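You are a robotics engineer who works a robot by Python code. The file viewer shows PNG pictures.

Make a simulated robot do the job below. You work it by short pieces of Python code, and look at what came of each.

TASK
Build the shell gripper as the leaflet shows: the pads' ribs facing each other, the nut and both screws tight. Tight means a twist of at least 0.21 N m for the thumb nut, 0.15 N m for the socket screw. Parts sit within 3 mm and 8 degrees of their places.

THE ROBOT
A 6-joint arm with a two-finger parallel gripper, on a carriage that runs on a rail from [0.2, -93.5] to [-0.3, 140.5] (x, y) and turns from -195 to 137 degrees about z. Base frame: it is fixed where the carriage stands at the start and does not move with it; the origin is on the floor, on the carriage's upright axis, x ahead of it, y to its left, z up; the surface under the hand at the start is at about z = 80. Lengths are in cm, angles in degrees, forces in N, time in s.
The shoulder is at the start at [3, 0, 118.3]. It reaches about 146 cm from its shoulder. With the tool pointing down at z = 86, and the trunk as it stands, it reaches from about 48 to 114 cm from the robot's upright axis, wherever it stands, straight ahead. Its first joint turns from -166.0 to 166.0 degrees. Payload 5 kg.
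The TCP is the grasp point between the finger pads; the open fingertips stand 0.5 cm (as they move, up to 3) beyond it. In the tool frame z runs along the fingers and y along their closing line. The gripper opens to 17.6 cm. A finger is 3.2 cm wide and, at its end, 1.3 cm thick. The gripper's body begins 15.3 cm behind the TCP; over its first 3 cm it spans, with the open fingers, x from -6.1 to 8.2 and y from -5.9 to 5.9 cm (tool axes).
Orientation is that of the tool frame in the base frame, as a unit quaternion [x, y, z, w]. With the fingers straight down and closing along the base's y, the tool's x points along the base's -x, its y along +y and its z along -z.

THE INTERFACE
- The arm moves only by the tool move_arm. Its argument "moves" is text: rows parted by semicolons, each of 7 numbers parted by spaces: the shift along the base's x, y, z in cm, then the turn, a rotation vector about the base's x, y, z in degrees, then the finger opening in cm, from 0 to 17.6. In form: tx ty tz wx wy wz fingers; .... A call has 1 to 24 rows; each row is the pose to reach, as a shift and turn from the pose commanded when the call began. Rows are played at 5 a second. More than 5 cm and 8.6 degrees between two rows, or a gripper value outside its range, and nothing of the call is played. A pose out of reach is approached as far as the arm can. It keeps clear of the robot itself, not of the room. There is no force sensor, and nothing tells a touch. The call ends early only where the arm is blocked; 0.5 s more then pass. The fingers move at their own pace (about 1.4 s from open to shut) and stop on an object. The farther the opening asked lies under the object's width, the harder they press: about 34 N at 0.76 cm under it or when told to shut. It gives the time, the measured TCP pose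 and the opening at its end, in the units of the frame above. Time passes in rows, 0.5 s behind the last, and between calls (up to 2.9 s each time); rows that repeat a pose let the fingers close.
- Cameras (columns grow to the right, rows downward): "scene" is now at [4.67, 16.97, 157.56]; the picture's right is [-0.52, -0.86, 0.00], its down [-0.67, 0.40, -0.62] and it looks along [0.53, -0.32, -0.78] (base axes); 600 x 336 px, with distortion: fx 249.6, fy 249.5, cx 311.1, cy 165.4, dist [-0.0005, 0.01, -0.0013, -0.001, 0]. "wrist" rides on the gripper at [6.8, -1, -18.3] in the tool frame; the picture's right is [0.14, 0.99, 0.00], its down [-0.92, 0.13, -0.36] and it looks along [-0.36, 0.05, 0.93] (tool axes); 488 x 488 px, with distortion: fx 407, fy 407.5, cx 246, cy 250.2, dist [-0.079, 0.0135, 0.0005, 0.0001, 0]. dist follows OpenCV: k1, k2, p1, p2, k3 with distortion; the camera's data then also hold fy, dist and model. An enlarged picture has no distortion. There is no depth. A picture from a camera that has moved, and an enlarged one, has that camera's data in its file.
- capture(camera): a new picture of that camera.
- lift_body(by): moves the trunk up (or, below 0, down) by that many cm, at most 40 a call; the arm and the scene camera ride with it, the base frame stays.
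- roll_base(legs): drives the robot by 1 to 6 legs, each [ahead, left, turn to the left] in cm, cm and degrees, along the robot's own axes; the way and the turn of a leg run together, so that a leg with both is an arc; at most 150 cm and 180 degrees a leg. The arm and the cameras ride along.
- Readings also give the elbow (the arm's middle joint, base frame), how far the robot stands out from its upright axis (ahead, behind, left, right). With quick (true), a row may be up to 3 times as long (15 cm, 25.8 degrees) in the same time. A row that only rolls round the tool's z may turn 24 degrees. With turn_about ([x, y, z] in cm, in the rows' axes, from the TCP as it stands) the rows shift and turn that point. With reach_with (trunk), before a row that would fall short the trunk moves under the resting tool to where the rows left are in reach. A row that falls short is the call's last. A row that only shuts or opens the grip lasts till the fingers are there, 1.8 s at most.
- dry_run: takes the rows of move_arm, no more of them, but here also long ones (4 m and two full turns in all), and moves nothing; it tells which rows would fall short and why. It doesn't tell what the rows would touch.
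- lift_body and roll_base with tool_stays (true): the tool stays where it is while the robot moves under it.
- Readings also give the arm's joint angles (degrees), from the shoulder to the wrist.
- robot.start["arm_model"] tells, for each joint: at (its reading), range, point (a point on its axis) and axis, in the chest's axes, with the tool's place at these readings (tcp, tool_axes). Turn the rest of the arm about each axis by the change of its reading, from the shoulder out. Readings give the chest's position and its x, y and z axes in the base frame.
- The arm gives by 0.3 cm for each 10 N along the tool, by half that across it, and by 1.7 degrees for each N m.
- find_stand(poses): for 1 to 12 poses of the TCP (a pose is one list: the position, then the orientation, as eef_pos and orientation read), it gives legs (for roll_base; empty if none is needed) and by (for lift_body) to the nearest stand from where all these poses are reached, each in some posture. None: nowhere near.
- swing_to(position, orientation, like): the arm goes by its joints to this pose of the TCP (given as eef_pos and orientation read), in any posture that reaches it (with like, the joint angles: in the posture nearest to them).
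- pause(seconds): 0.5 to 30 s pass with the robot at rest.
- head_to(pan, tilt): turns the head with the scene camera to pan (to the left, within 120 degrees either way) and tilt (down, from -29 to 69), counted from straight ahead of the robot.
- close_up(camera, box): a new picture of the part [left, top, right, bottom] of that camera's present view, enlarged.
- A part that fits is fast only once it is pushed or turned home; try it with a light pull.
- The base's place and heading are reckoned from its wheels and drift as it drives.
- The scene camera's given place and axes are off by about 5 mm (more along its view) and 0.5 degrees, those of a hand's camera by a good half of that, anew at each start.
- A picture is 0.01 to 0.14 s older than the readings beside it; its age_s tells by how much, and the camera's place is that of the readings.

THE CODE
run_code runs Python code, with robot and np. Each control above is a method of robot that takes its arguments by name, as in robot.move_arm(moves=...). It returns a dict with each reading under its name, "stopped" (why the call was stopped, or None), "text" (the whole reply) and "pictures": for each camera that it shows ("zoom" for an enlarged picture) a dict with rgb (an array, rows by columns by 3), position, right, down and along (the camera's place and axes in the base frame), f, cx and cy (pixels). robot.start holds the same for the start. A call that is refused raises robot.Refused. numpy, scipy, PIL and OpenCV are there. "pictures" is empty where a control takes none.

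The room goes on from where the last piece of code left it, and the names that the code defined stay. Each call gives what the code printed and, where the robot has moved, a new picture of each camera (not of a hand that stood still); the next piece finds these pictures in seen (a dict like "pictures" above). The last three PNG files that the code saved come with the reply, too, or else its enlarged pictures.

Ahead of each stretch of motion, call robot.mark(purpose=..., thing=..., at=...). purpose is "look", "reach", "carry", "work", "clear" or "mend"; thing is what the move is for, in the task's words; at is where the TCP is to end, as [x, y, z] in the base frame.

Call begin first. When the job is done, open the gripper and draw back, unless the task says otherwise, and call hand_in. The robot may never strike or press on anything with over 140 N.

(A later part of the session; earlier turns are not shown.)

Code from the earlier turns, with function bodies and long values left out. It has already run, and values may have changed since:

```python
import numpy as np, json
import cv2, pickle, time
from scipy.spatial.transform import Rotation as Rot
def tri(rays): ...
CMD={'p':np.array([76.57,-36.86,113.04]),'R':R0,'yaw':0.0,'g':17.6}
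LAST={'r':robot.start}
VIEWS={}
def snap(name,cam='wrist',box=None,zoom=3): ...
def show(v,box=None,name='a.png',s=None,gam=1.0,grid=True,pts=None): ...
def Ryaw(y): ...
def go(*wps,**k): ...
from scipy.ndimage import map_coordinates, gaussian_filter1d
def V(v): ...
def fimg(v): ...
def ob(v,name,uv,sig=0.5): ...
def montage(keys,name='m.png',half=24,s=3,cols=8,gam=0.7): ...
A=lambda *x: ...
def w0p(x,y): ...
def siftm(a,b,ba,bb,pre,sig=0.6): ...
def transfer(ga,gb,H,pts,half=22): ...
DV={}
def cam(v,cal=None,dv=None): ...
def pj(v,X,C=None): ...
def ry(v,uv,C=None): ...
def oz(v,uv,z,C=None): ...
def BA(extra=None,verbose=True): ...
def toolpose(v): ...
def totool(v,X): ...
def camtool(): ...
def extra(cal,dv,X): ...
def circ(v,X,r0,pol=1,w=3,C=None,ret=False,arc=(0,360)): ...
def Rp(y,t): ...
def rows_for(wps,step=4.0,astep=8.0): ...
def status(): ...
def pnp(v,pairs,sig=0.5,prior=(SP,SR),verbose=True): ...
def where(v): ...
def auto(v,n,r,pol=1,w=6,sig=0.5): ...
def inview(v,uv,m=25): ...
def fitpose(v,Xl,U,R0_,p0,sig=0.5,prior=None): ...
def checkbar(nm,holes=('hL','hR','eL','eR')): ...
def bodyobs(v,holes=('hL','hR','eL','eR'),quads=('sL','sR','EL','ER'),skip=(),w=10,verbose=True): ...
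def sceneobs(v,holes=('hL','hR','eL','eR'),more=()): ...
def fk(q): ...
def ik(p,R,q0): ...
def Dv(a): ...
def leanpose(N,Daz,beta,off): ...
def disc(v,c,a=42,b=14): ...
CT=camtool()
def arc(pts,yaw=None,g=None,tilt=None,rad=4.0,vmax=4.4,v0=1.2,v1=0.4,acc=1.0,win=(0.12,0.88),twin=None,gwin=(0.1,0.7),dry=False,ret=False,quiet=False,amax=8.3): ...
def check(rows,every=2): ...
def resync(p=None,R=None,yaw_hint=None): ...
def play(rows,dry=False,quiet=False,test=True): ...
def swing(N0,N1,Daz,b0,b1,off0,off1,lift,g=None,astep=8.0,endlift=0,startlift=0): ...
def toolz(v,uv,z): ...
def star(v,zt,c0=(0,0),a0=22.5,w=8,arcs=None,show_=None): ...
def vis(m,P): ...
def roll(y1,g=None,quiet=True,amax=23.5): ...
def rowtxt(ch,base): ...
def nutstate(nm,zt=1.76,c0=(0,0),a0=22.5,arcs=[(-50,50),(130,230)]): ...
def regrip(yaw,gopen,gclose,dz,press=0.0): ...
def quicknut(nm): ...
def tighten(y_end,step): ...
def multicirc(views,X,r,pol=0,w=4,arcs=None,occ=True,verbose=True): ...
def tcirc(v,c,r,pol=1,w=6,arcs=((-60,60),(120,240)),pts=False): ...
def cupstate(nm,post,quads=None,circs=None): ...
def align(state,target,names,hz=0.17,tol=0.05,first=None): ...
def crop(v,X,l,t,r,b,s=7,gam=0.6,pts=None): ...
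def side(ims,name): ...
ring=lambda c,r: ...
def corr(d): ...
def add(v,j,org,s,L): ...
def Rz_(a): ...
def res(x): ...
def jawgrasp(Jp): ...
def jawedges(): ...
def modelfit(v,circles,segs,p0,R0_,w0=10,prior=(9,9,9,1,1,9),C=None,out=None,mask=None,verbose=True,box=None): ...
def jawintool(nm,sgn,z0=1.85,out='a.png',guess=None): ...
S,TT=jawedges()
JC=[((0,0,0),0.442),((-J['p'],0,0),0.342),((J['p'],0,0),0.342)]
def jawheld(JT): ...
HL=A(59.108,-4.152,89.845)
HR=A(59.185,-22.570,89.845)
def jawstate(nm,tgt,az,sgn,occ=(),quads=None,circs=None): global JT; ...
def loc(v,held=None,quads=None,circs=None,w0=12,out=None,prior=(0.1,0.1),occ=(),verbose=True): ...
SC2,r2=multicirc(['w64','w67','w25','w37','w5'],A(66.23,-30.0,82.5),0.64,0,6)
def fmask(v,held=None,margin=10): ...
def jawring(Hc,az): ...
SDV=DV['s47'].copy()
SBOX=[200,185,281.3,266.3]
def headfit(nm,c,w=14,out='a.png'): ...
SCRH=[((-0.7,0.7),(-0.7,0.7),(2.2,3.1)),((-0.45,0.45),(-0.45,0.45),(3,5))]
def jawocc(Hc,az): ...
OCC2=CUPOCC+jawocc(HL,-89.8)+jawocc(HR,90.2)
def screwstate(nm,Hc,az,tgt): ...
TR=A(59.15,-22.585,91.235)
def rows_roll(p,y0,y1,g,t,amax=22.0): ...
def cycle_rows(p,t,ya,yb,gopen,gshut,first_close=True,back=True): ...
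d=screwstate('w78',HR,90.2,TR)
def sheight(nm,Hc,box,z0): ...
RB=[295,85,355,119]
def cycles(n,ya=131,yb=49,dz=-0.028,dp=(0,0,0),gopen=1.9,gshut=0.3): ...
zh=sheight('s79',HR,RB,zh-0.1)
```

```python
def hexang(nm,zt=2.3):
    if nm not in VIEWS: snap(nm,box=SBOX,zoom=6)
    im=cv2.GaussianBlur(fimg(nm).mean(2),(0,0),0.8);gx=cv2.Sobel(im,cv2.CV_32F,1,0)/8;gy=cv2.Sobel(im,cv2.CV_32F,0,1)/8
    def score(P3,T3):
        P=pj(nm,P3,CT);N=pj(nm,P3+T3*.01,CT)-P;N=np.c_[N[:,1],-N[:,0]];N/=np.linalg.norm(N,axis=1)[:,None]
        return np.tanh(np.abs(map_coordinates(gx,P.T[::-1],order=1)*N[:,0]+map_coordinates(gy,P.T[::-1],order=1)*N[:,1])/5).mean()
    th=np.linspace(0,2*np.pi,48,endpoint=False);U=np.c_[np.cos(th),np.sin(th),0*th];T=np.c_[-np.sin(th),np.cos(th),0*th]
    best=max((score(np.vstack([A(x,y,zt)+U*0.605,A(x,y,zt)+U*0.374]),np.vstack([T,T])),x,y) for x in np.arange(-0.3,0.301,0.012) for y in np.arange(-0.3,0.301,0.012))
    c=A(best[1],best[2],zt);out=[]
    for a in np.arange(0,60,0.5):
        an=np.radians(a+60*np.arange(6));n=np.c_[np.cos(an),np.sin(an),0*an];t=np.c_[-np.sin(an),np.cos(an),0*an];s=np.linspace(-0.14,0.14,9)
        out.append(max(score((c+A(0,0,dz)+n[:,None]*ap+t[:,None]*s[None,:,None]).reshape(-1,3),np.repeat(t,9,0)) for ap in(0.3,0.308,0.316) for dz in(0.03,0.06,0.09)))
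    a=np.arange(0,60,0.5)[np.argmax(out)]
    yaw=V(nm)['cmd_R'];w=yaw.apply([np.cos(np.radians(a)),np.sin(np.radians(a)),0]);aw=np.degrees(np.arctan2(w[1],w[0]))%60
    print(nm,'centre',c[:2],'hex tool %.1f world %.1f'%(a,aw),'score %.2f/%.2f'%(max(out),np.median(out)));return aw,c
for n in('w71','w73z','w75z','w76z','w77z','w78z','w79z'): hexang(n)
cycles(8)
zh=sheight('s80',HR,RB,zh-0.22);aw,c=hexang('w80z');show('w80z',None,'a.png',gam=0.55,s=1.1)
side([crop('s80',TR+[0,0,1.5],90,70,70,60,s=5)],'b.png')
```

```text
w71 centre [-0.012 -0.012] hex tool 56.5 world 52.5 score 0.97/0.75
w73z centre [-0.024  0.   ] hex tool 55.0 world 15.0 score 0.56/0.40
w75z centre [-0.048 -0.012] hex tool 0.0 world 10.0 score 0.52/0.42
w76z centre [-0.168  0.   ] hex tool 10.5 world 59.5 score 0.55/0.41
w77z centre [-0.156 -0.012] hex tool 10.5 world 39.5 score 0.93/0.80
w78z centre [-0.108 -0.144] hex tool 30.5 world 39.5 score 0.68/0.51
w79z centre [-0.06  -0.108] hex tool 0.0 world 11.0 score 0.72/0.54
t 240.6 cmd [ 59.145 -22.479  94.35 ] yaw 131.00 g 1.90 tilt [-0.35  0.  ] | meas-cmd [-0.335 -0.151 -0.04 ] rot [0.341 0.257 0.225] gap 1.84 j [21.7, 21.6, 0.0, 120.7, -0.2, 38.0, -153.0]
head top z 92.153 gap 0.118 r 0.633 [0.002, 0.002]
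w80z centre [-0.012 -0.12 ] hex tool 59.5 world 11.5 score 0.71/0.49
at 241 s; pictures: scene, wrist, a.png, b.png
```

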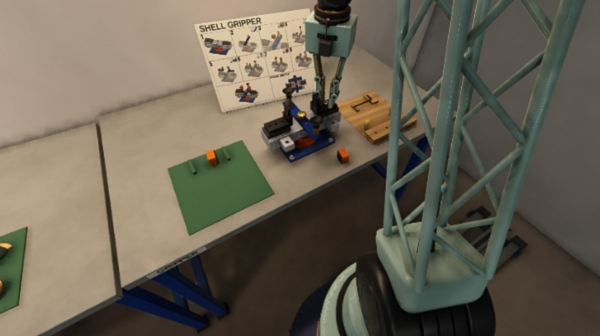

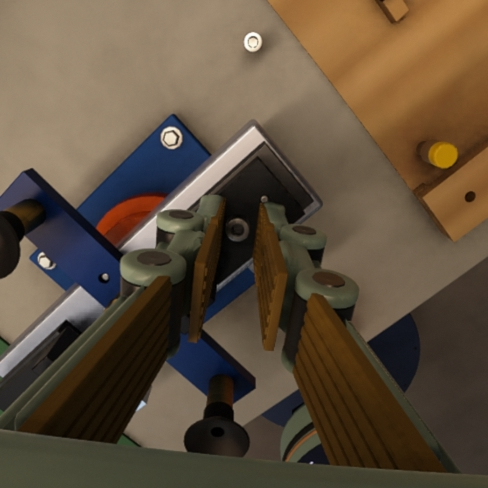

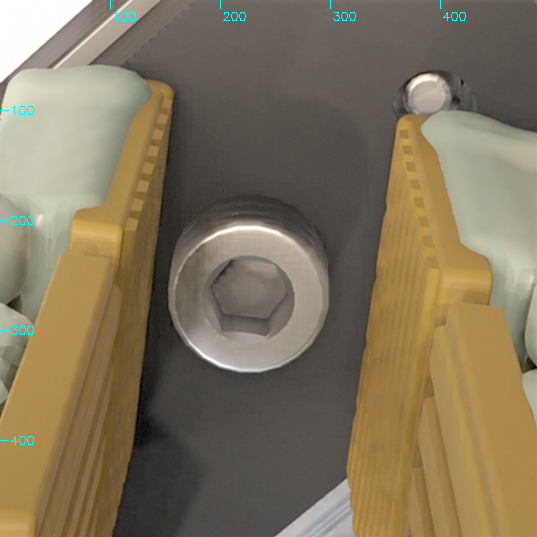

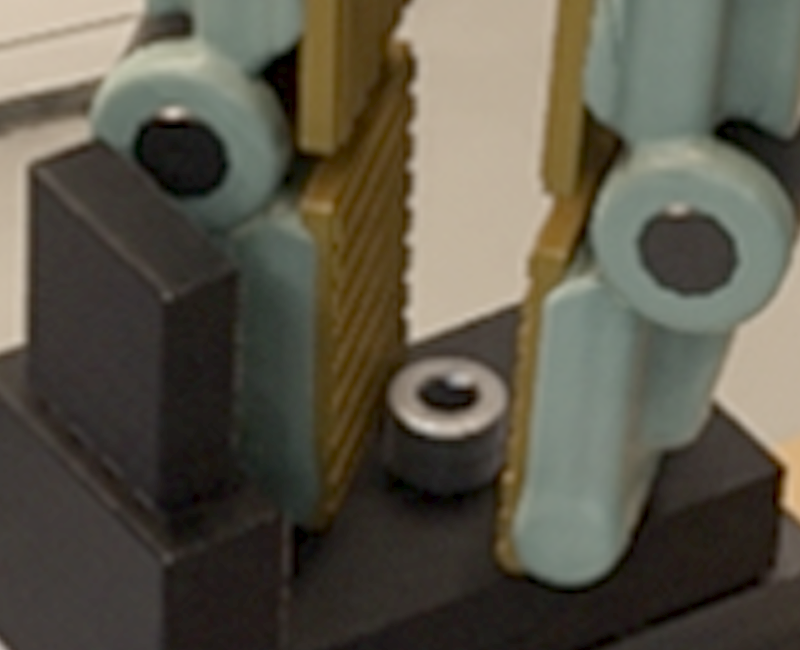

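```python
def lag(): 
    return (Rot.from_quat(LAST['r']['orientation'])*CMD['R'].inv()).as_rotvec(degrees=True)[2]
def wrap(a,m=60): return (a+m/2)%m-m/2
def stroke(tag,aw,dp=(0,0,0),ya=131,yb=49):
    p=CMD['p']+np.array(dp,float);t=CMD['tilt'].copy()
    rows=([(p,ya,CMD['g'],t)] if np.linalg.norm(dp)>0.005 else [])+cycle_rows(p,t,ya,yb,1.9,0.3,back=False)
    play(rows,quiet=True);a2,c=hexang(tag);sl=wrap(a2-(aw-(ya-yb)))
    print('   slip(mod 60) %.1f lag %.2f'%(sl,lag()),'gap',LAST['r']['finger_gap']);return a2,sl
def backroll(ya=131,dz=0):
    p=CMD['p'].copy();t=CMD['tilt'].copy();y=CMD['yaw']
    play([(p,y,1.9,t)]+rows_roll(p,y,ya,1.9,t)+[(p+[0,0,dz],ya,1.9,t)],quiet=True)
dp=(0.07,0.06,0)
for i in range(7):
    aw,sl=stroke('w81_%d'%i,aw,dp);dp=(0,0,0)
    if abs(sl)>5: break
    backroll(dz=-0.015)
show('w81_%d'%i,None,'a.png',gam=0.55,s=1.1);status()
```

```text
w81_0 centre [0. 0.] hex tool 57.5 world 51.5 score 0.92/0.79
   slip(mod 60) 2.0 lag -0.33 gap 1.33
w81_1 centre [-0.024  0.   ] hex tool 23.0 world 26.0 score 0.92/0.79
   slip(mod 60) -3.5 lag 0.03 gap 1.29
w81_2 centre [-0.048 -0.012] hex tool 42.5 world 6.5 score 0.93/0.79
   slip(mod 60) 2.5 lag -0.07 gap 1.31
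w81_3 centre [-0.06  0.  ] hex tool 7.0 world 42.0 score 0.92/0.81
   slip(mod 60) -2.5 lag 0.03 gap 1.33
w81_4 centre [-0.012 -0.012] hex tool 11.0 world 38.0 score 0.93/0.78
   slip(mod 60) 18.0 lag 0.39 gap 1.28
t 257.7 cmd [ 59.215 -22.419  94.29 ] yaw 49.00 g 0.30 tilt [-0.35  0.  ] | meas-cmd [-0.145 -0.191 -0.05 ] rot [-0.067 -0.189  0.391] gap 1.28 j [21.5, 21.5, 0.0, 121.0, -0.4, 37.1, -70.8]
at 258 s; pictures: scene, wrist, a.png
```

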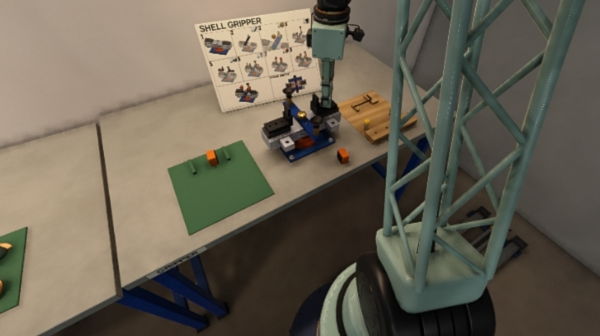

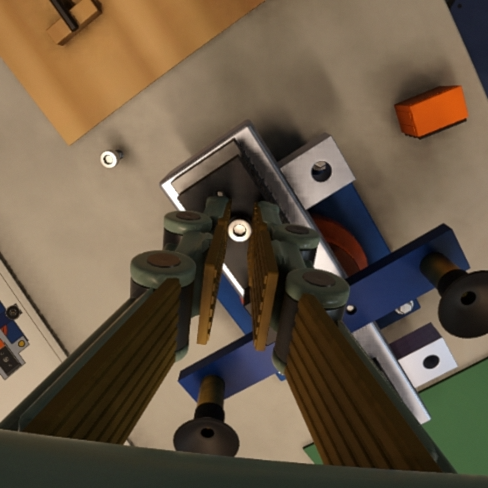

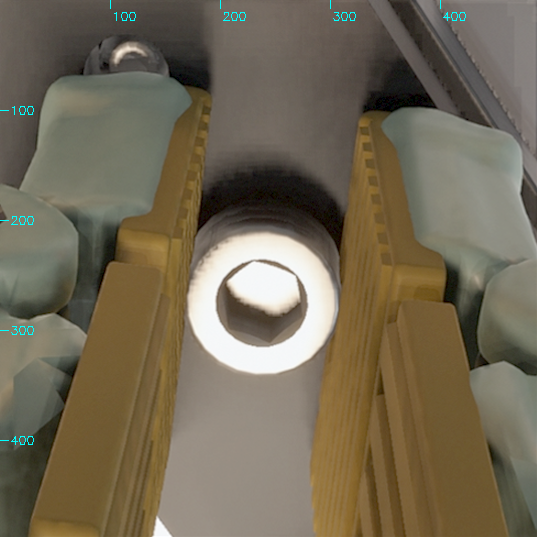

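```python
def yawerr(nm):
    snap(nm);p,R=loc(nm,SCRH,occ=OCC2,verbose=False);e=(Rot.from_matrix(R)*CMD['R'].inv()).as_rotvec(degrees=True)
    print(nm,'pos err',p-CMD['p'],'rot err',e,'reading lag %.2f'%lag(),'j6',LAST['r']['joint angles'][6]);return p,e[2]
p1,e1=yawerr('w82')
go(dict(g=1.9),quiet=True)
p2,e2=yawerr('w83');a_open,_=hexang('w83z')
play(rows_roll(CMD['p'],49,89,1.9,CMD['tilt'])+[(CMD['p'].copy(),89,1.9,CMD['tilt'].copy())],quiet=True)
aw,sl=stroke('w84z',a_open,ya=89,yb=49)
p3,e3=yawerr('w84')
show('w84z',None,'a.png',gam=0.55,s=1.1)
```

```text
w82 pos err [-0.068 -0.134  0.065] rot err [-0.038 -0.412  0.398] reading lag 0.39 j6 -70.8
w83 pos err [-0.03  -0.066  0.114] rot err [ 0.064 -0.471  0.096] reading lag 0.03 j6 -70.5
w83z centre [ 0.084 -0.024] hex tool 11.0 world 38.0 score 0.93/0.79
w84z centre [-0.06  0.  ] hex tool 18.0 world 31.0 score 0.95/0.82
   slip(mod 60) -27.0 lag 0.18 gap 1.27
w84 pos err [-0.085 -0.168  0.068] rot err [ 0.059 -0.308  0.369] reading lag 0.18 j6 -70.8
at 261 s; pictures: scene, wrist, a.png
```

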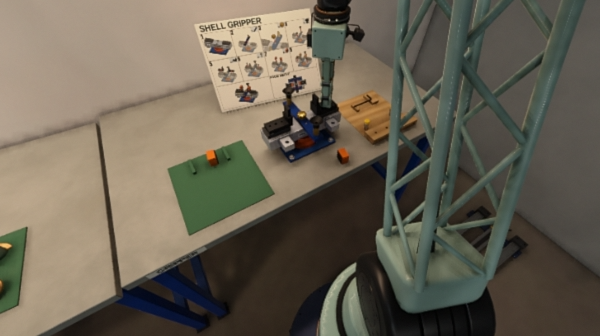

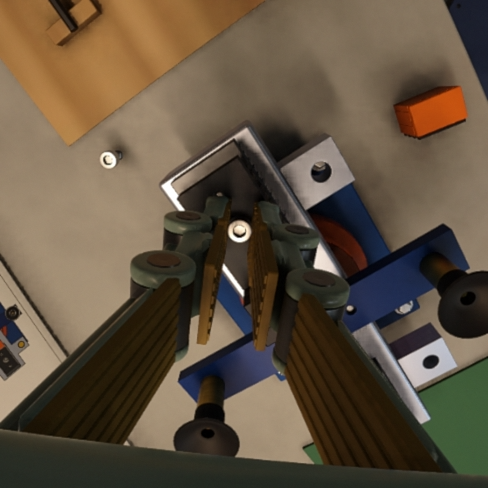

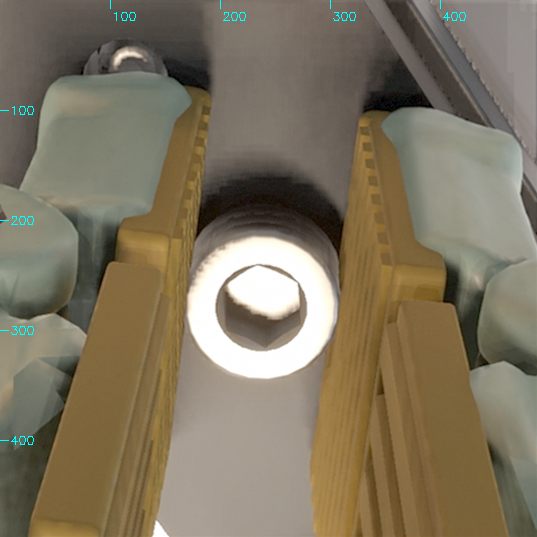

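```python
go(dict(g=1.9),quiet=True)
p4,e4=yawerr('w85');a_open,_=hexang('w85z');print('spring back %.2f deg = %.2f Nm'%(e3-e4,(e3-e4)/1.7))
play(rows_roll(CMD['p'],49,89,1.9,CMD['tilt'])+[(CMD['p'].copy(),89,1.9,CMD['tilt'].copy())],quiet=True)
aw,sl=stroke('w86z',a_open,ya=89,yb=49)
p5,e5=yawerr('w86')
go(dict(g=2.2),quiet=True)
p6,e6=yawerr('w87');print('spring back %.2f deg = %.2f Nm'%(e5-e6,(e5-e6)/1.7))
side([show(n,[150,180,330,370],None,s=2,gam=1.0,grid=False) for n in('w81_4','w84z','w86z')],'a.png')
```

```text
w85 pos err [-0.149 -0.131  0.117] rot err [ 0.078 -0.442 -0.028] reading lag -0.07 j6 -70.5
w85z centre [-0.048 -0.072] hex tool 18.0 world 31.0 score 0.93/0.80
spring back 0.40 deg = 0.23 Nm
w86z centre [-0.06  -0.012] hex tool 22.5 world 26.5 score 0.94/0.79
   slip(mod 60) -24.5 lag 0.03 gap 1.3
w86 pos err [-0.104 -0.156  0.051] rot err [-0.181 -0.476  0.036] reading lag 0.03 j6 -70.1
w87 pos err [-0.124 -0.117  0.118] rot err [-0.075 -0.665 -0.155] reading lag -0.22 j6 -70.2
spring back 0.19 deg = 0.11 Nm
at 265 s; pictures: scene, wrist, a.png
```

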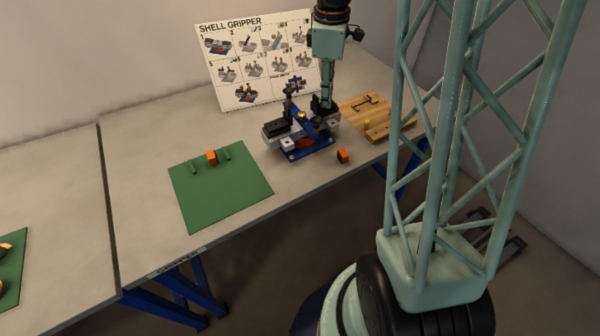

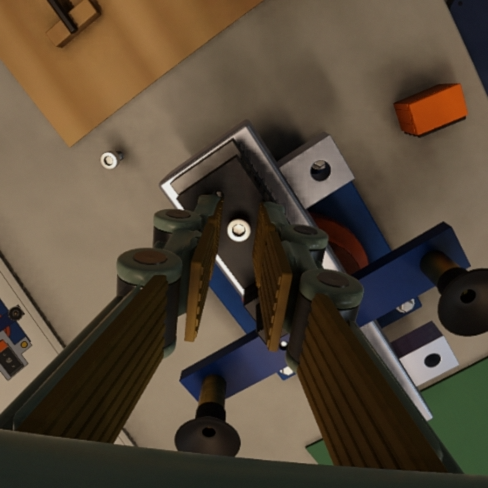

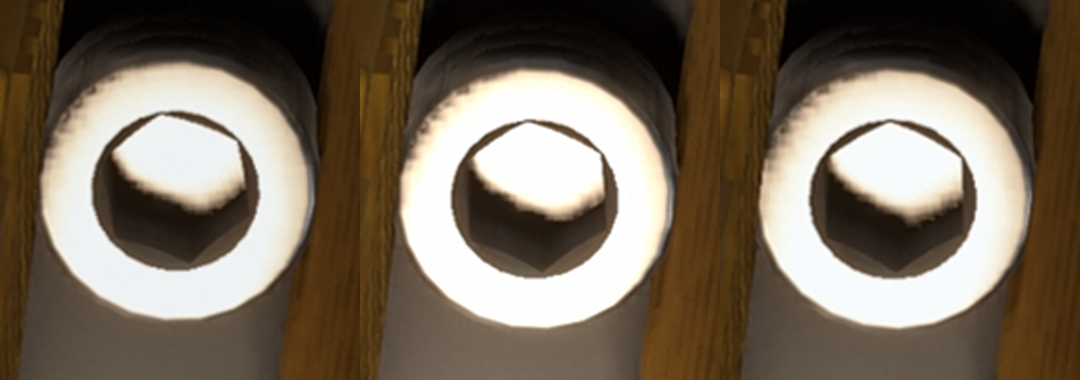

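```python
go(dict(g=0.3),dict(d=[0,0,0.75],n=3),quiet=True)
snap('w88');p,R=loc('w88',SCRH,occ=OCC2,verbose=False);print('rise',p[2]-p6[2],'deflection',CMD['p'][2]+0.118-p[2])
go(dict(d=[0,0,0.5],n=2),quiet=True)
snap('w89');p,R=loc('w89',SCRH,occ=OCC2,verbose=False);print('rise',p[2]-p6[2],'deflection',CMD['p'][2]+0.118-p[2]);status()
hexang('w89z',zt=2.3+p[2]-p6[2]);show('w89z',None,'a.png',gam=0.6,s=1.0)
```

```text
rise 0.00019297435261478313 deflection 0.7497410605819113
rise 1.2367119932008563 deflection 0.013222041733669698
t 267.4 cmd [ 59.215 -22.419  95.54 ] yaw 49.00 g 0.30 tilt [-0.35  0.  ] | meas-cmd [-0.135 -0.181  0.03 ] rot [ 0.028 -0.399 -0.225] gap 0.02 j [21.5, 20.5, 0.0, 120.5, -0.3, 38.4, -70.4]
w89z centre [-0.264 -0.3  ] hex tool 34.5 world 14.5 score 0.23/0.19
at 267 s; pictures: scene, wrist, a.png
```

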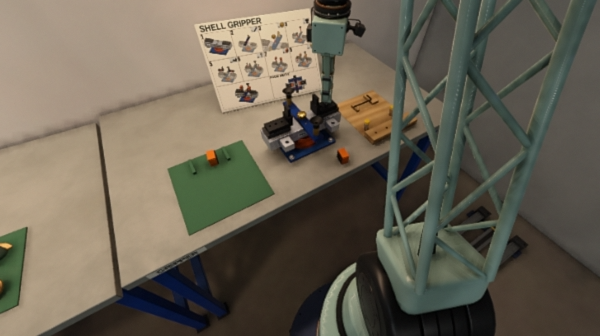

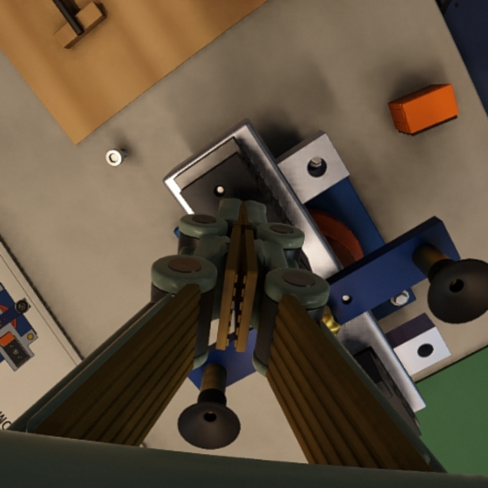

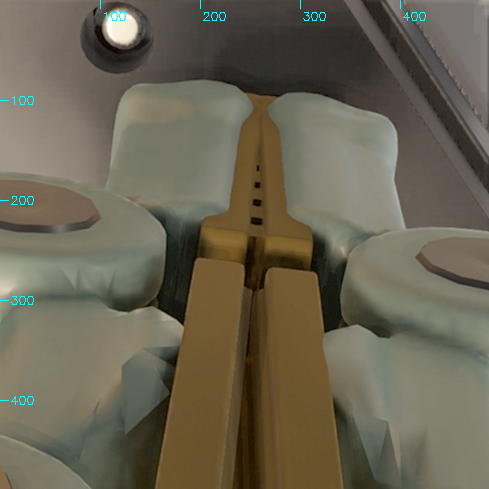

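```python
robot.mark(purpose='reach',thing='socket screw',at=[66.27,-30.04,84.75])
arc([[59.2,-22.42,99.5],[66.35,-30.0,98],[66.35,-30.0,86.7]],yaw=120,g=2.8,tilt=[0,0],rad=4,win=(0.15,0.72),gwin=(0.15,0.6))
snap('w90',box=SBOX,zoom=6);p,R=where('w90')
X,r=circ('w90',SC2,0.605,-1,30);t=totool('w90',X);print(X,r,t)
show('w90',None,'a.png',gam=0.7,s=1.0,pts=pj('w90',ring(X,r)))
zh=sheight('s90',HR,RB,92.05);side([crop('s90',TR+[0,0,1.5],90,70,70,60,s=4)],'b.png')
```

```text
t 270.9 cmd [ 66.35 -30.    86.7 ] yaw 120.00 g 2.80 tilt [0. 0.] | meas-cmd [-0.13 -0.19  0.03] rot [ 0.397 -0.229 -0.158] gap 2.81 j [25.4, 32.8, 0.0, 111.5, 0.7, 35.7, -146.0]
tool [ 66.266 -30.093  86.68 ] -cmd [-0.084 -0.093 -0.02 ] rot-cmd [ 0.456 -0.178 -0.202]
[ 66.011 -29.936  82.435] 0.6140069551825624 [-0.24   0.172  4.246]
head top z 91.994 gap -0.041 r 0.645 [0.002, 0.002]
at 271 s; pictures: scene, wrist, a.png, b.png
```

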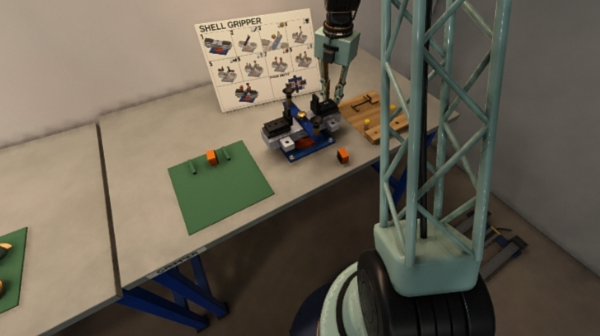

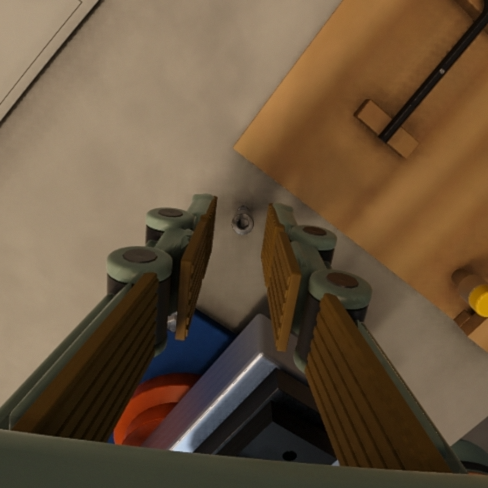

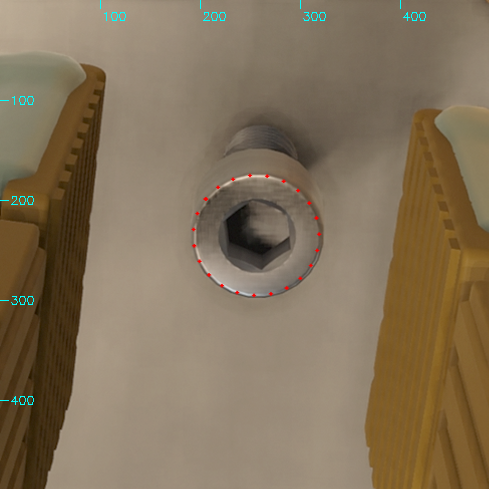

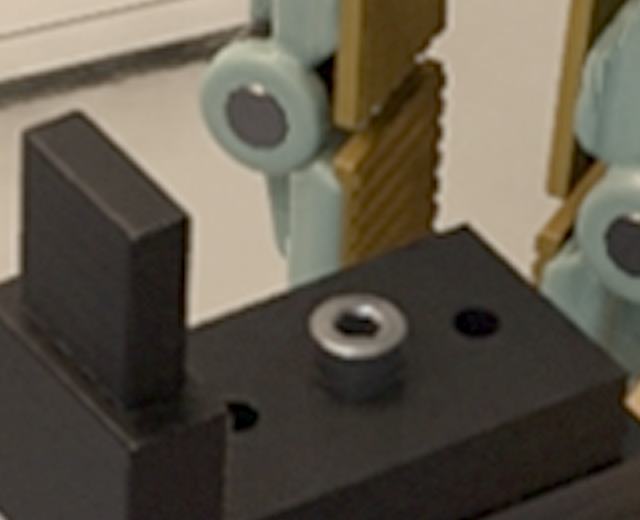

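```python
d=R@A(t[0],t[1],0)*0.85
go(dict(d=[d[0],d[1],-0.6]),dict(d=[0,0,-1.35],n=3,g=2.3),quiet=True)
_,hc=hexang('w91',zt=2.27)
assert abs(hc[1])<0.25
go(dict(d=CMD['R'].apply([hc[0],hc[1]+0.015,0])*0.8,g=1.8),dict(g=1.45),dict(g=0.3))
_,hc=hexang('w92',zt=2.27);where('w92');show('w92',None,'c.png',gam=0.7,s=1.0)
assert 1.15<LAST['r']['finger_gap']<1.4
HEAD=hc.copy();TIP=hc+A(0,0,2.66)
robot.mark(purpose='carry',thing='socket screw',at=[59.11,-4.15,94.3])
arc([[*CMD['p'][:2],103.5],[59.1,-4.15,103.5],[59.1,-4.15,96.9]],yaw=130,tilt=[-0.35,0.1],rad=4,win=(0.3,0.8))
TL=A(59.108,-4.152,91.235)
d=screwstate('w93',HL,-89.8,TL)
pj_,Rj=modelfit('w93',JC,S,HL+A(0,0,1.38),Rz_(-89.8),w0=6,prior=(0.2,0.2,0.05,0.2,0.2,1),mask=fmask('w93',SCRH,margin=5),out='b.png');print(pj_)
```

```text
w91 centre [0.024 0.012] hex tool 16.5 world 43.5 score 0.75/0.50
t 273.2 cmd [ 66.113 -29.923  84.75 ] yaw 120.00 g 0.30 tilt [0. 0.] | meas-cmd [-0.193 -0.107  0.01 ] rot [ 0.397 -0.229 -0.257] gap 1.28 j [25.5, 33.8, 0.0, 112.6, 0.8, 33.6, -146.2]
w92 centre [ 0.072 -0.012] hex tool 16.0 world 44.0 score 0.85/0.56
tool [ 65.886 -30.022  84.823] -cmd [-0.226 -0.099  0.073] rot-cmd [ 0.434 -0.246 -0.187]
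t 276.7 cmd [59.1  -4.15 96.9 ] yaw 130.00 g 0.30 tilt [-0.35  0.1 ] | meas-cmd [-0.06 -0.21 -0.07] rot [0.551 0.06  0.201] gap 1.28 j [4.1, 17.2, 0.0, 124.2, 0.2, 38.7, -134.6]
loc w93 [ 0.048 -0.14   0.01   0.021 -0.204 -0.033] n 240 / 242 med 0.45 in 0.93
tool [59.29  -4.24  96.846] -cmd [ 0.19  -0.09  -0.054] rot-cmd [ 0.626 -0.053  0.201]
tip-hole [ 0.234 -0.112  0.68 ] head gap 2.540
fit [-0.026  0.043  0.007  0.004  0.01   0.223] n 42 med 0.19 in 0.81
[59.082 -4.109 91.232]
at 277 s; pictures: scene, wrist, c.png, a.png, b.png
```

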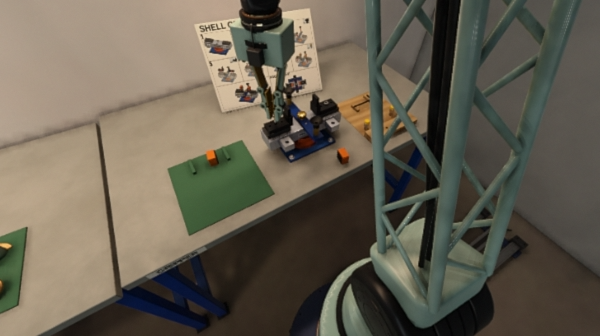

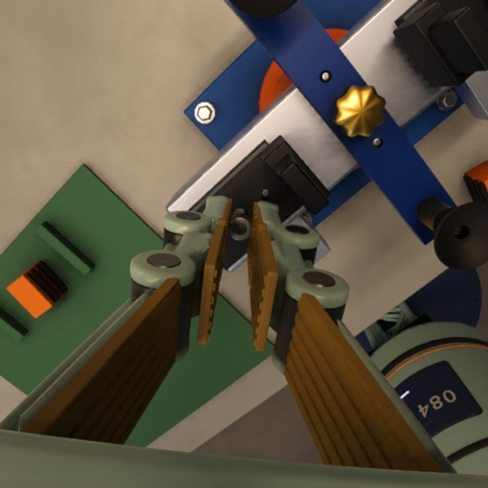

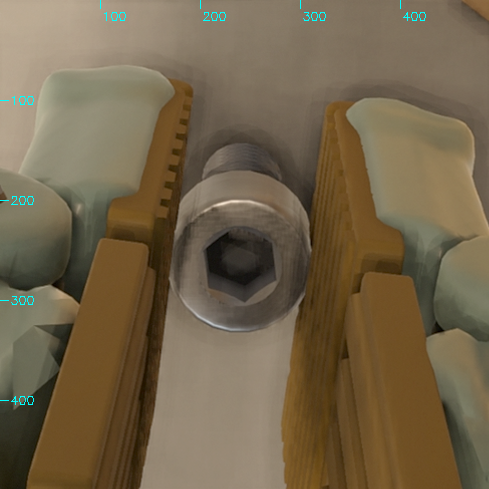

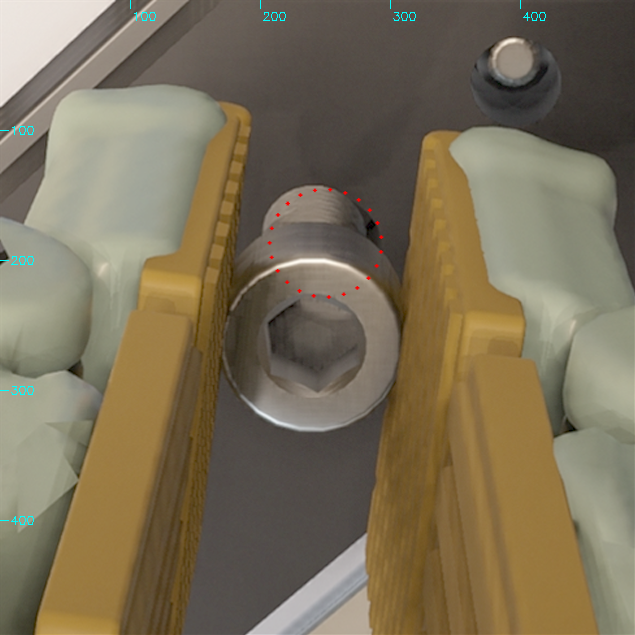

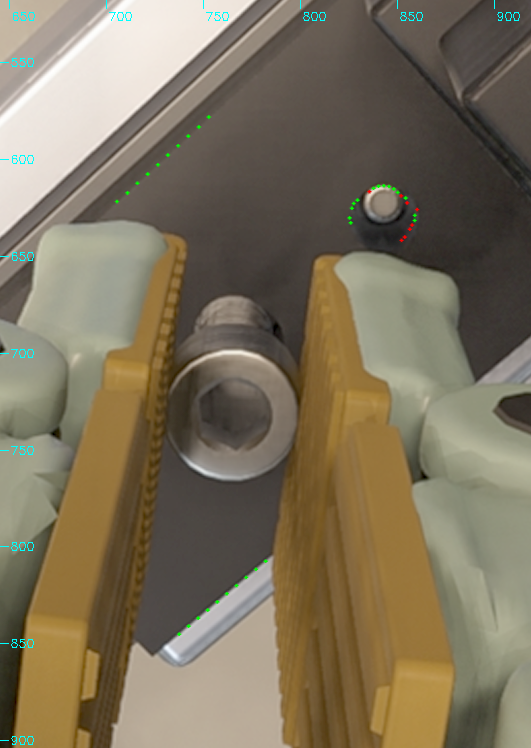

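```python
robot.mark(purpose='carry',thing='socket screw',at=[58.9,-4.04,94.65])
TL2=A(59.095,-4.13,91.235)
d2=d+TL-TL2
go(dict(d=[*corr(-d2),0.22-d2[2]]))
d=screwstate('w94',HL,-89.8,TL2)
```

```text
t 277.3 cmd [58.888 -4.035 96.44 ] yaw 130.00 g 0.30 tilt [-0.35  0.1 ] | meas-cmd [ 0.042 -0.205  0.05 ] rot [ 0.502 -0.044  0.201] gap 1.28 j [4.1, 17.3, 0.0, 124.7, 0.1, 38.0, -134.6]
loc w94 [ 0.026  0.074 -0.217 -0.032 -0.085 -0.069] n 236 / 237 med 0.50 in 0.93
tool [59.065 -4.236 96.488] -cmd [ 0.177 -0.2    0.049] rot-cmd [ 0.587 -0.1    0.172]
tip-hole [ 0.026 -0.132  0.323] head gap 2.183
at 277 s; pictures: scene, wrist, a.png
```

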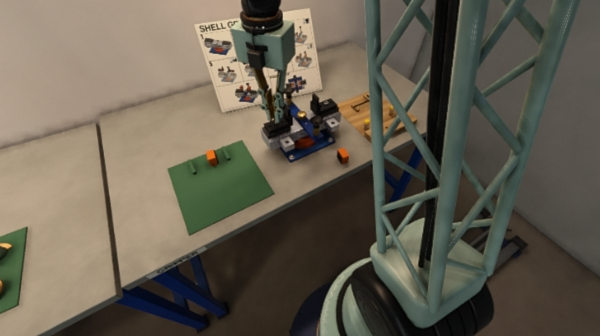

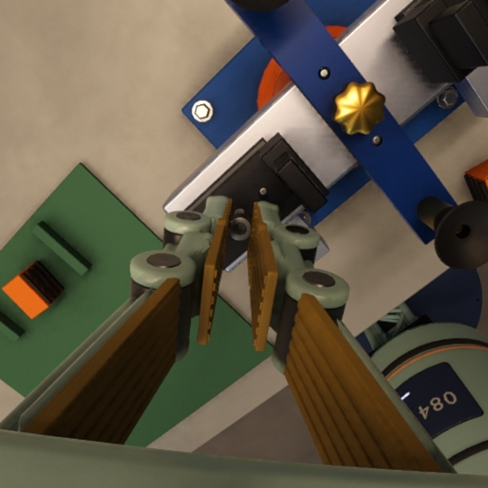

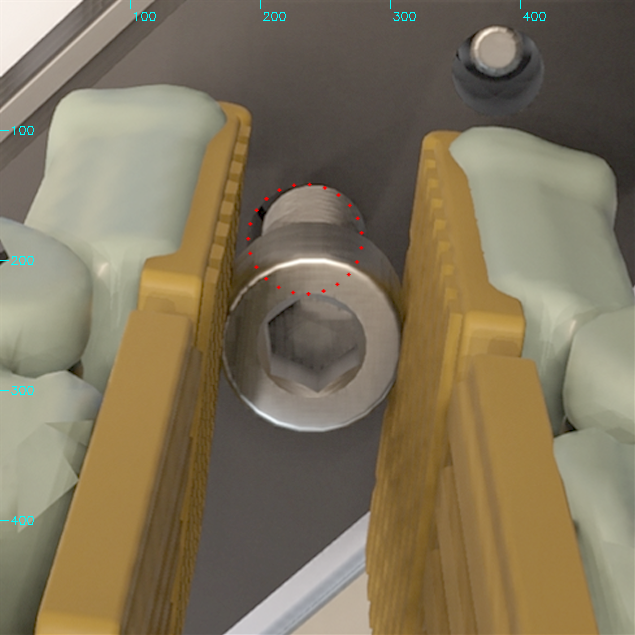

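```python
go(dict(d=[*corr(-d),0.05-d[2]]))
d=screwstate('w95',HL,-89.8,TL2)
```

```text
t 278.0 cmd [58.87  -3.942 96.166] yaw 130.00 g 0.30 tilt [-0.35  0.1 ] | meas-cmd [-0.01  -0.258  0.064] rot [0.399 0.004 0.201] gap 1.28 j [4.1, 17.4, 0.0, 125.0, 0.1, 37.6, -134.6]
loc w95 [ 0.09  -0.142 -0.128 -0.004 -0.146 -0.06 ] n 230 / 233 med 0.51 in 0.93
tool [58.991 -4.193 96.234] -cmd [ 0.121 -0.251  0.068] rot-cmd [ 0.568 -0.113  0.193]
tip-hole [-0.048 -0.092  0.069] head gap 1.929
at 278 s; pictures: scene, wrist, a.png
```

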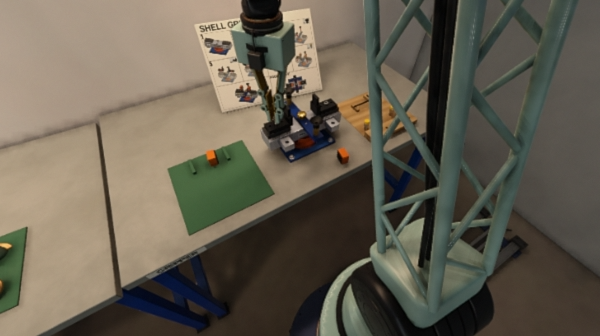

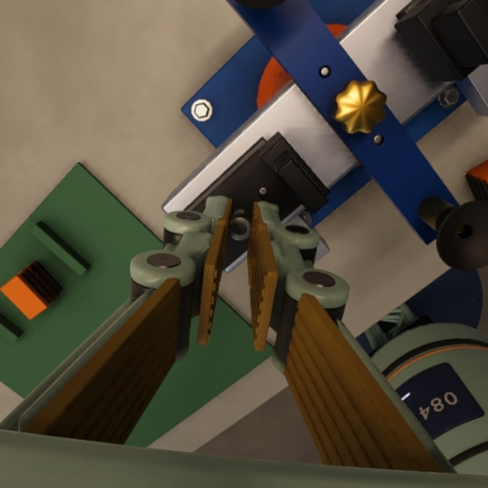

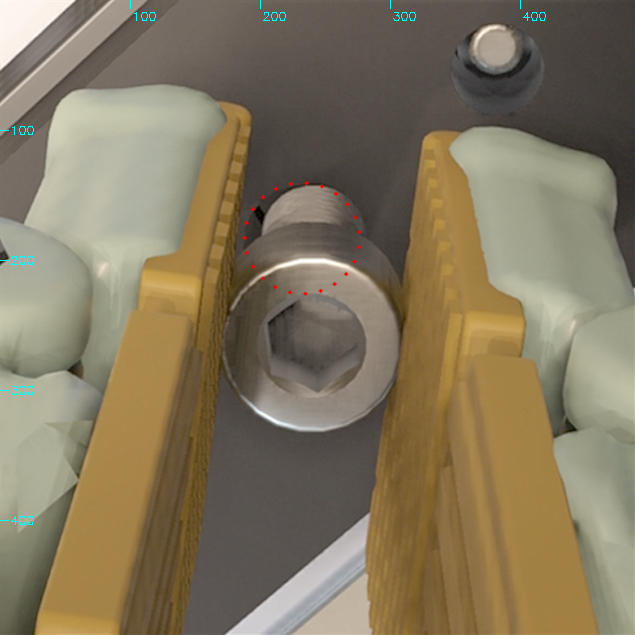

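```python
go(dict(d=[0.04,0.09,-0.03]),dict(p=CMD['p']+[0.04,0.09,-0.37]))
d=screwstate('w96',HL,-89.8,TL2)
```

```text
t 278.8 cmd [58.91  -3.852 95.796] yaw 130.00 g 0.30 tilt [-0.35  0.1 ] | meas-cmd [-0.07   0.032 -0.066] rot [0.399 0.004 0.201] gap 1.28 j [3.9, 17.8, 0.0, 125.2, 0.1, 37.1, -134.4]
loc w96 [ 0.032 -0.179 -0.078  0.093 -0.135 -0.174] n 213 / 214 med 0.37 in 0.94
tool [58.951 -4.021 95.778] -cmd [ 0.041 -0.169 -0.018] rot-cmd [ 0.578 -0.181  0.222]
tip-hole [-0.082  0.081 -0.387] head gap 1.473
at 279 s; pictures: scene, wrist, a.png
```

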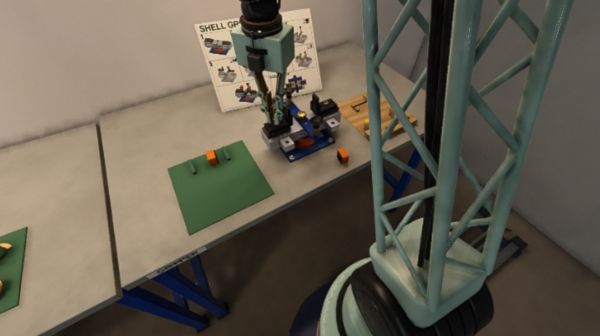

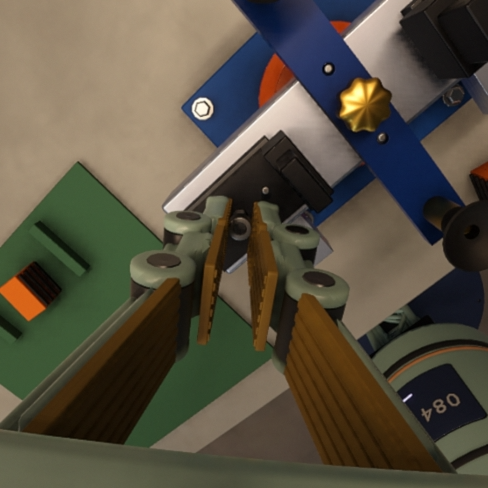

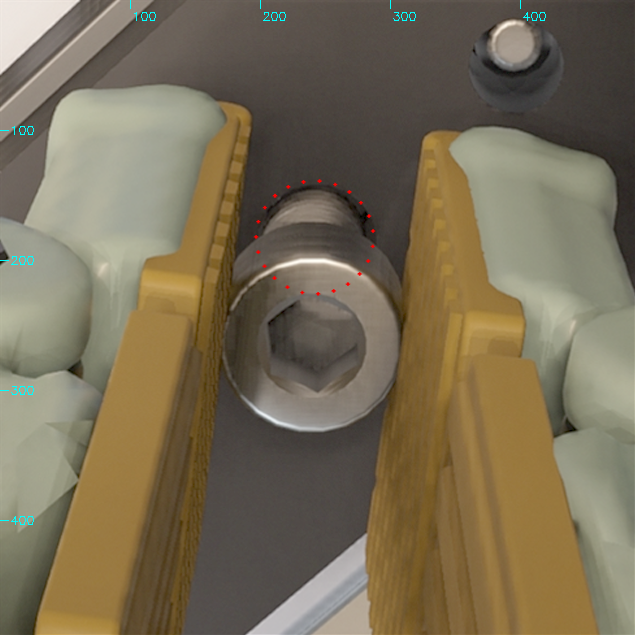

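```python
p0=CMD['p'].copy()
go(dict(p=p0+[0.07,-0.05,-0.3]),dict(p=p0+[0.07,-0.05,-0.6]),dict(p=p0+[0.07,-0.05,-0.88]))
d=screwstate('w97',HL,-89.8,TL2)
```

```text
t 279.7 cmd [58.98  -3.902 94.916] yaw 130.00 g 0.30 tilt [-0.35  0.1 ] | meas-cmd [-0.18  -0.108 -0.156] rot [ 0.502 -0.044  0.097] gap 1.28 j [4.0, 18.4, 0.0, 125.6, 0.2, 35.9, -134.5]
loc w97 [-0.021 -0.083 -0.057 -0.014 -0.2   -0.167] n 213 / 215 med 0.43 in 0.89
tool [59.042 -4.12  94.822] -cmd [ 0.062 -0.218 -0.094] rot-cmd [ 0.627 -0.136  0.203]
tip-hole [ 0.005 -0.013 -1.343] head gap 0.517
at 280 s; pictures: scene, wrist, a.png
```

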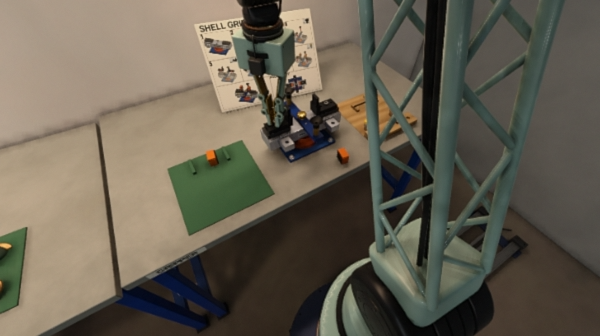

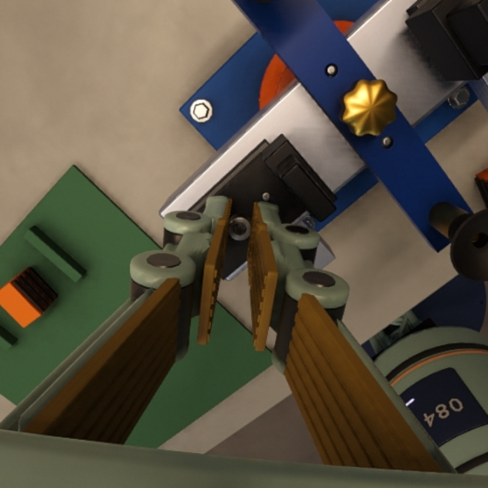

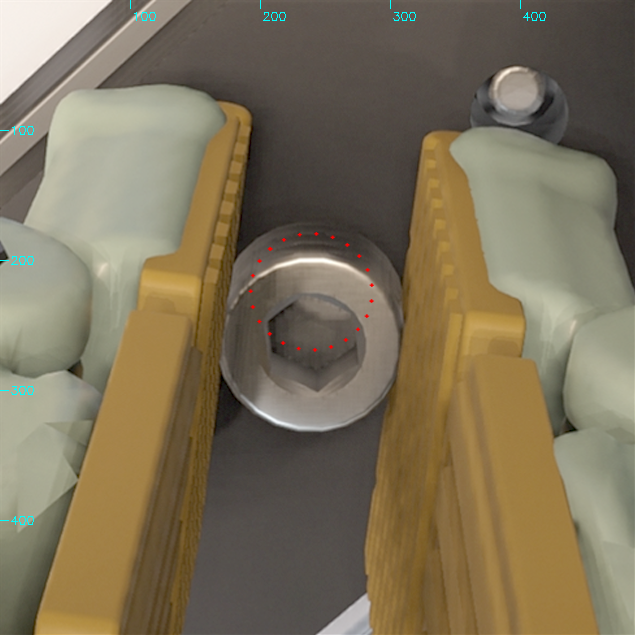

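```python
go(dict(d=[0,0,-0.25]))
d=screwstate('w98',HL,-89.8,TL2)
a0,c0=hexang('w98h');print(a0,c0)
```

```text
t 280.1 cmd [58.98  -3.902 94.666] yaw 130.00 g 0.30 tilt [-0.35  0.1 ] | meas-cmd [-0.18  -0.098  0.094] rot [ 0.454 -0.148  0.202] gap 1.28 j [3.9, 18.4, 0.0, 125.7, 0.0, 35.8, -134.3]
loc w98 [ 0.109 -0.039 -0.106 -0.062 -0.111 -0.169] n 218 / 219 med 0.50 in 0.92
tool [59.048 -4.112 94.83 ] -cmd [ 0.068 -0.21   0.164] rot-cmd [ 0.518 -0.197  0.173]
tip-hole [ 0.017 -0.015 -1.335] head gap 0.525
w98h centre [ 0.072 -0.012] hex tool 14.5 world 55.5 score 0.58/0.40
55.50057370018273 [ 0.072 -0.012  2.3  ]
at 280 s; pictures: scene, wrist, a.png
```

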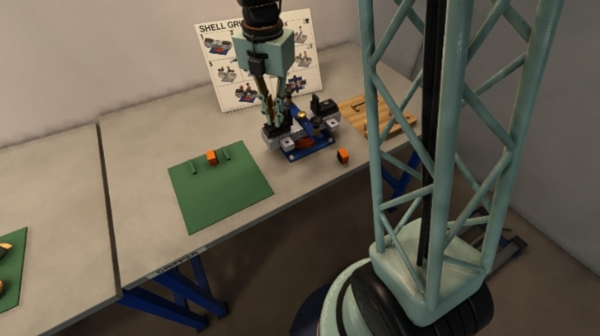

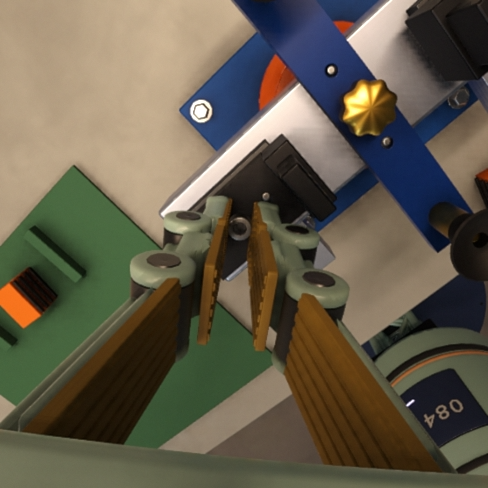

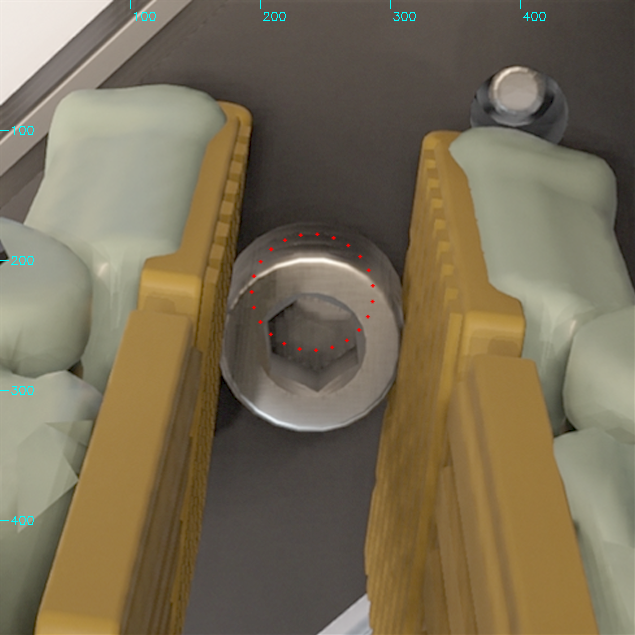

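```python
robot.mark(purpose='work',thing='socket screw',at=list(CMD['p']))
p=CMD['p'].copy();t=CMD['tilt'].copy()
play(rows_roll(p,130,49,0.3,t)+[(p,49,0.3,t)])
d=screwstate('w99',HL,-89.8,TL2)
a1,c1=hexang('w99h');print('lag',lag())
```

```text
t 281.4 cmd [58.98  -3.902 94.666] yaw 49.00 g 0.30 tilt [-0.35  0.1 ] | meas-cmd [ 0.02  -0.188  0.014] rot [ 0.066 -0.859  0.185] gap 1.28 j [3.7, 18.3, 0.0, 126.0, -0.4, 34.9, -52.8]
loc w99 [-0.076 -0.125 -0.078 -0.046 -0.117 -0.028] n 287 / 311 med 0.35 in 0.85
tool [59.099 -4.091 94.771] -cmd [ 0.118 -0.189  0.105] rot-cmd [ 0.17  -1.015  0.247]
tip-hole [ 0.045 -0.038 -1.394] head gap 0.466
w99h centre [ 0.072 -0.024] hex tool 16.5 world 32.5 score 0.93/0.79
lag 0.18456383452640754
at 281 s; pictures: scene, wrist, a.png
```

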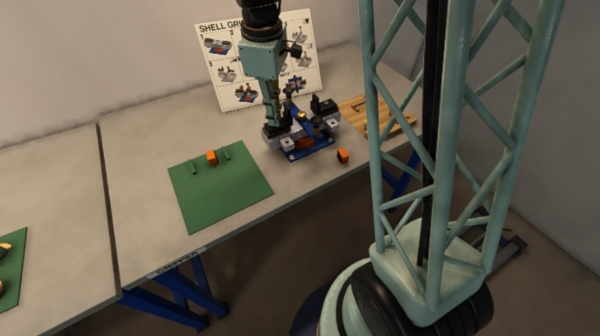

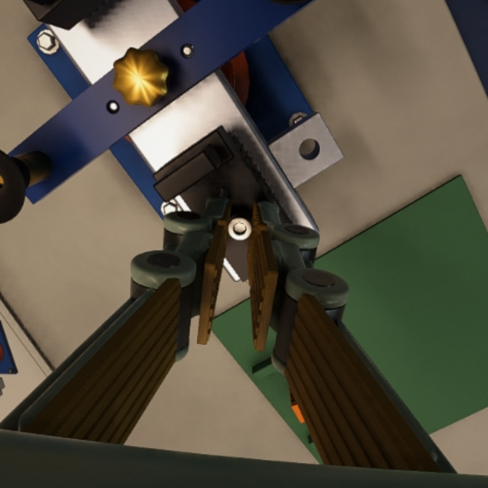

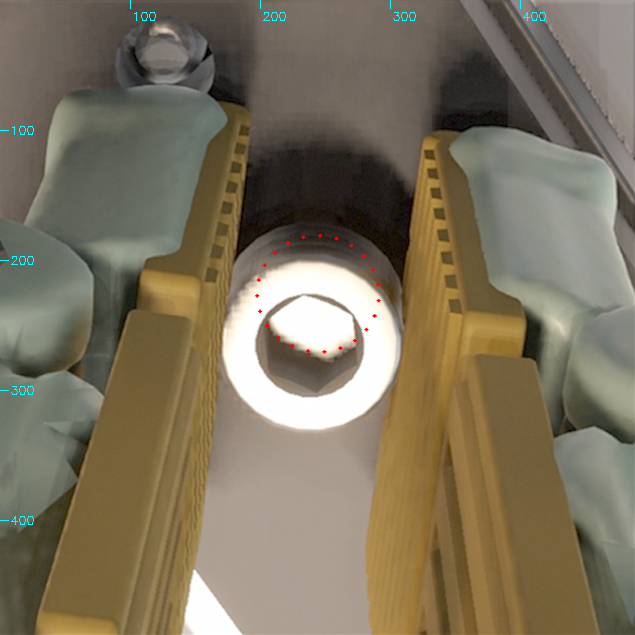

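```python
backroll(dz=-0.02)
a2,c2=hexang('w100h')
try: h0=sheight('s100',HL,[255,105,315,139],92.5)
except Exception as e: print('sheight',e)
show('s100',None,'b.png',s=2.5,gam=0.6)
show('w100h',None,'a.png',gam=0.55,s=1.3)
```

```text
w100h centre [0.132 0.048] hex tool 38.5 world 32.5 score 0.66/0.49
head top z 92.492 gap 0.457 r 0.689 [0.045, 0.045]
at 283 s; pictures: scene, wrist, b.png, a.png
```

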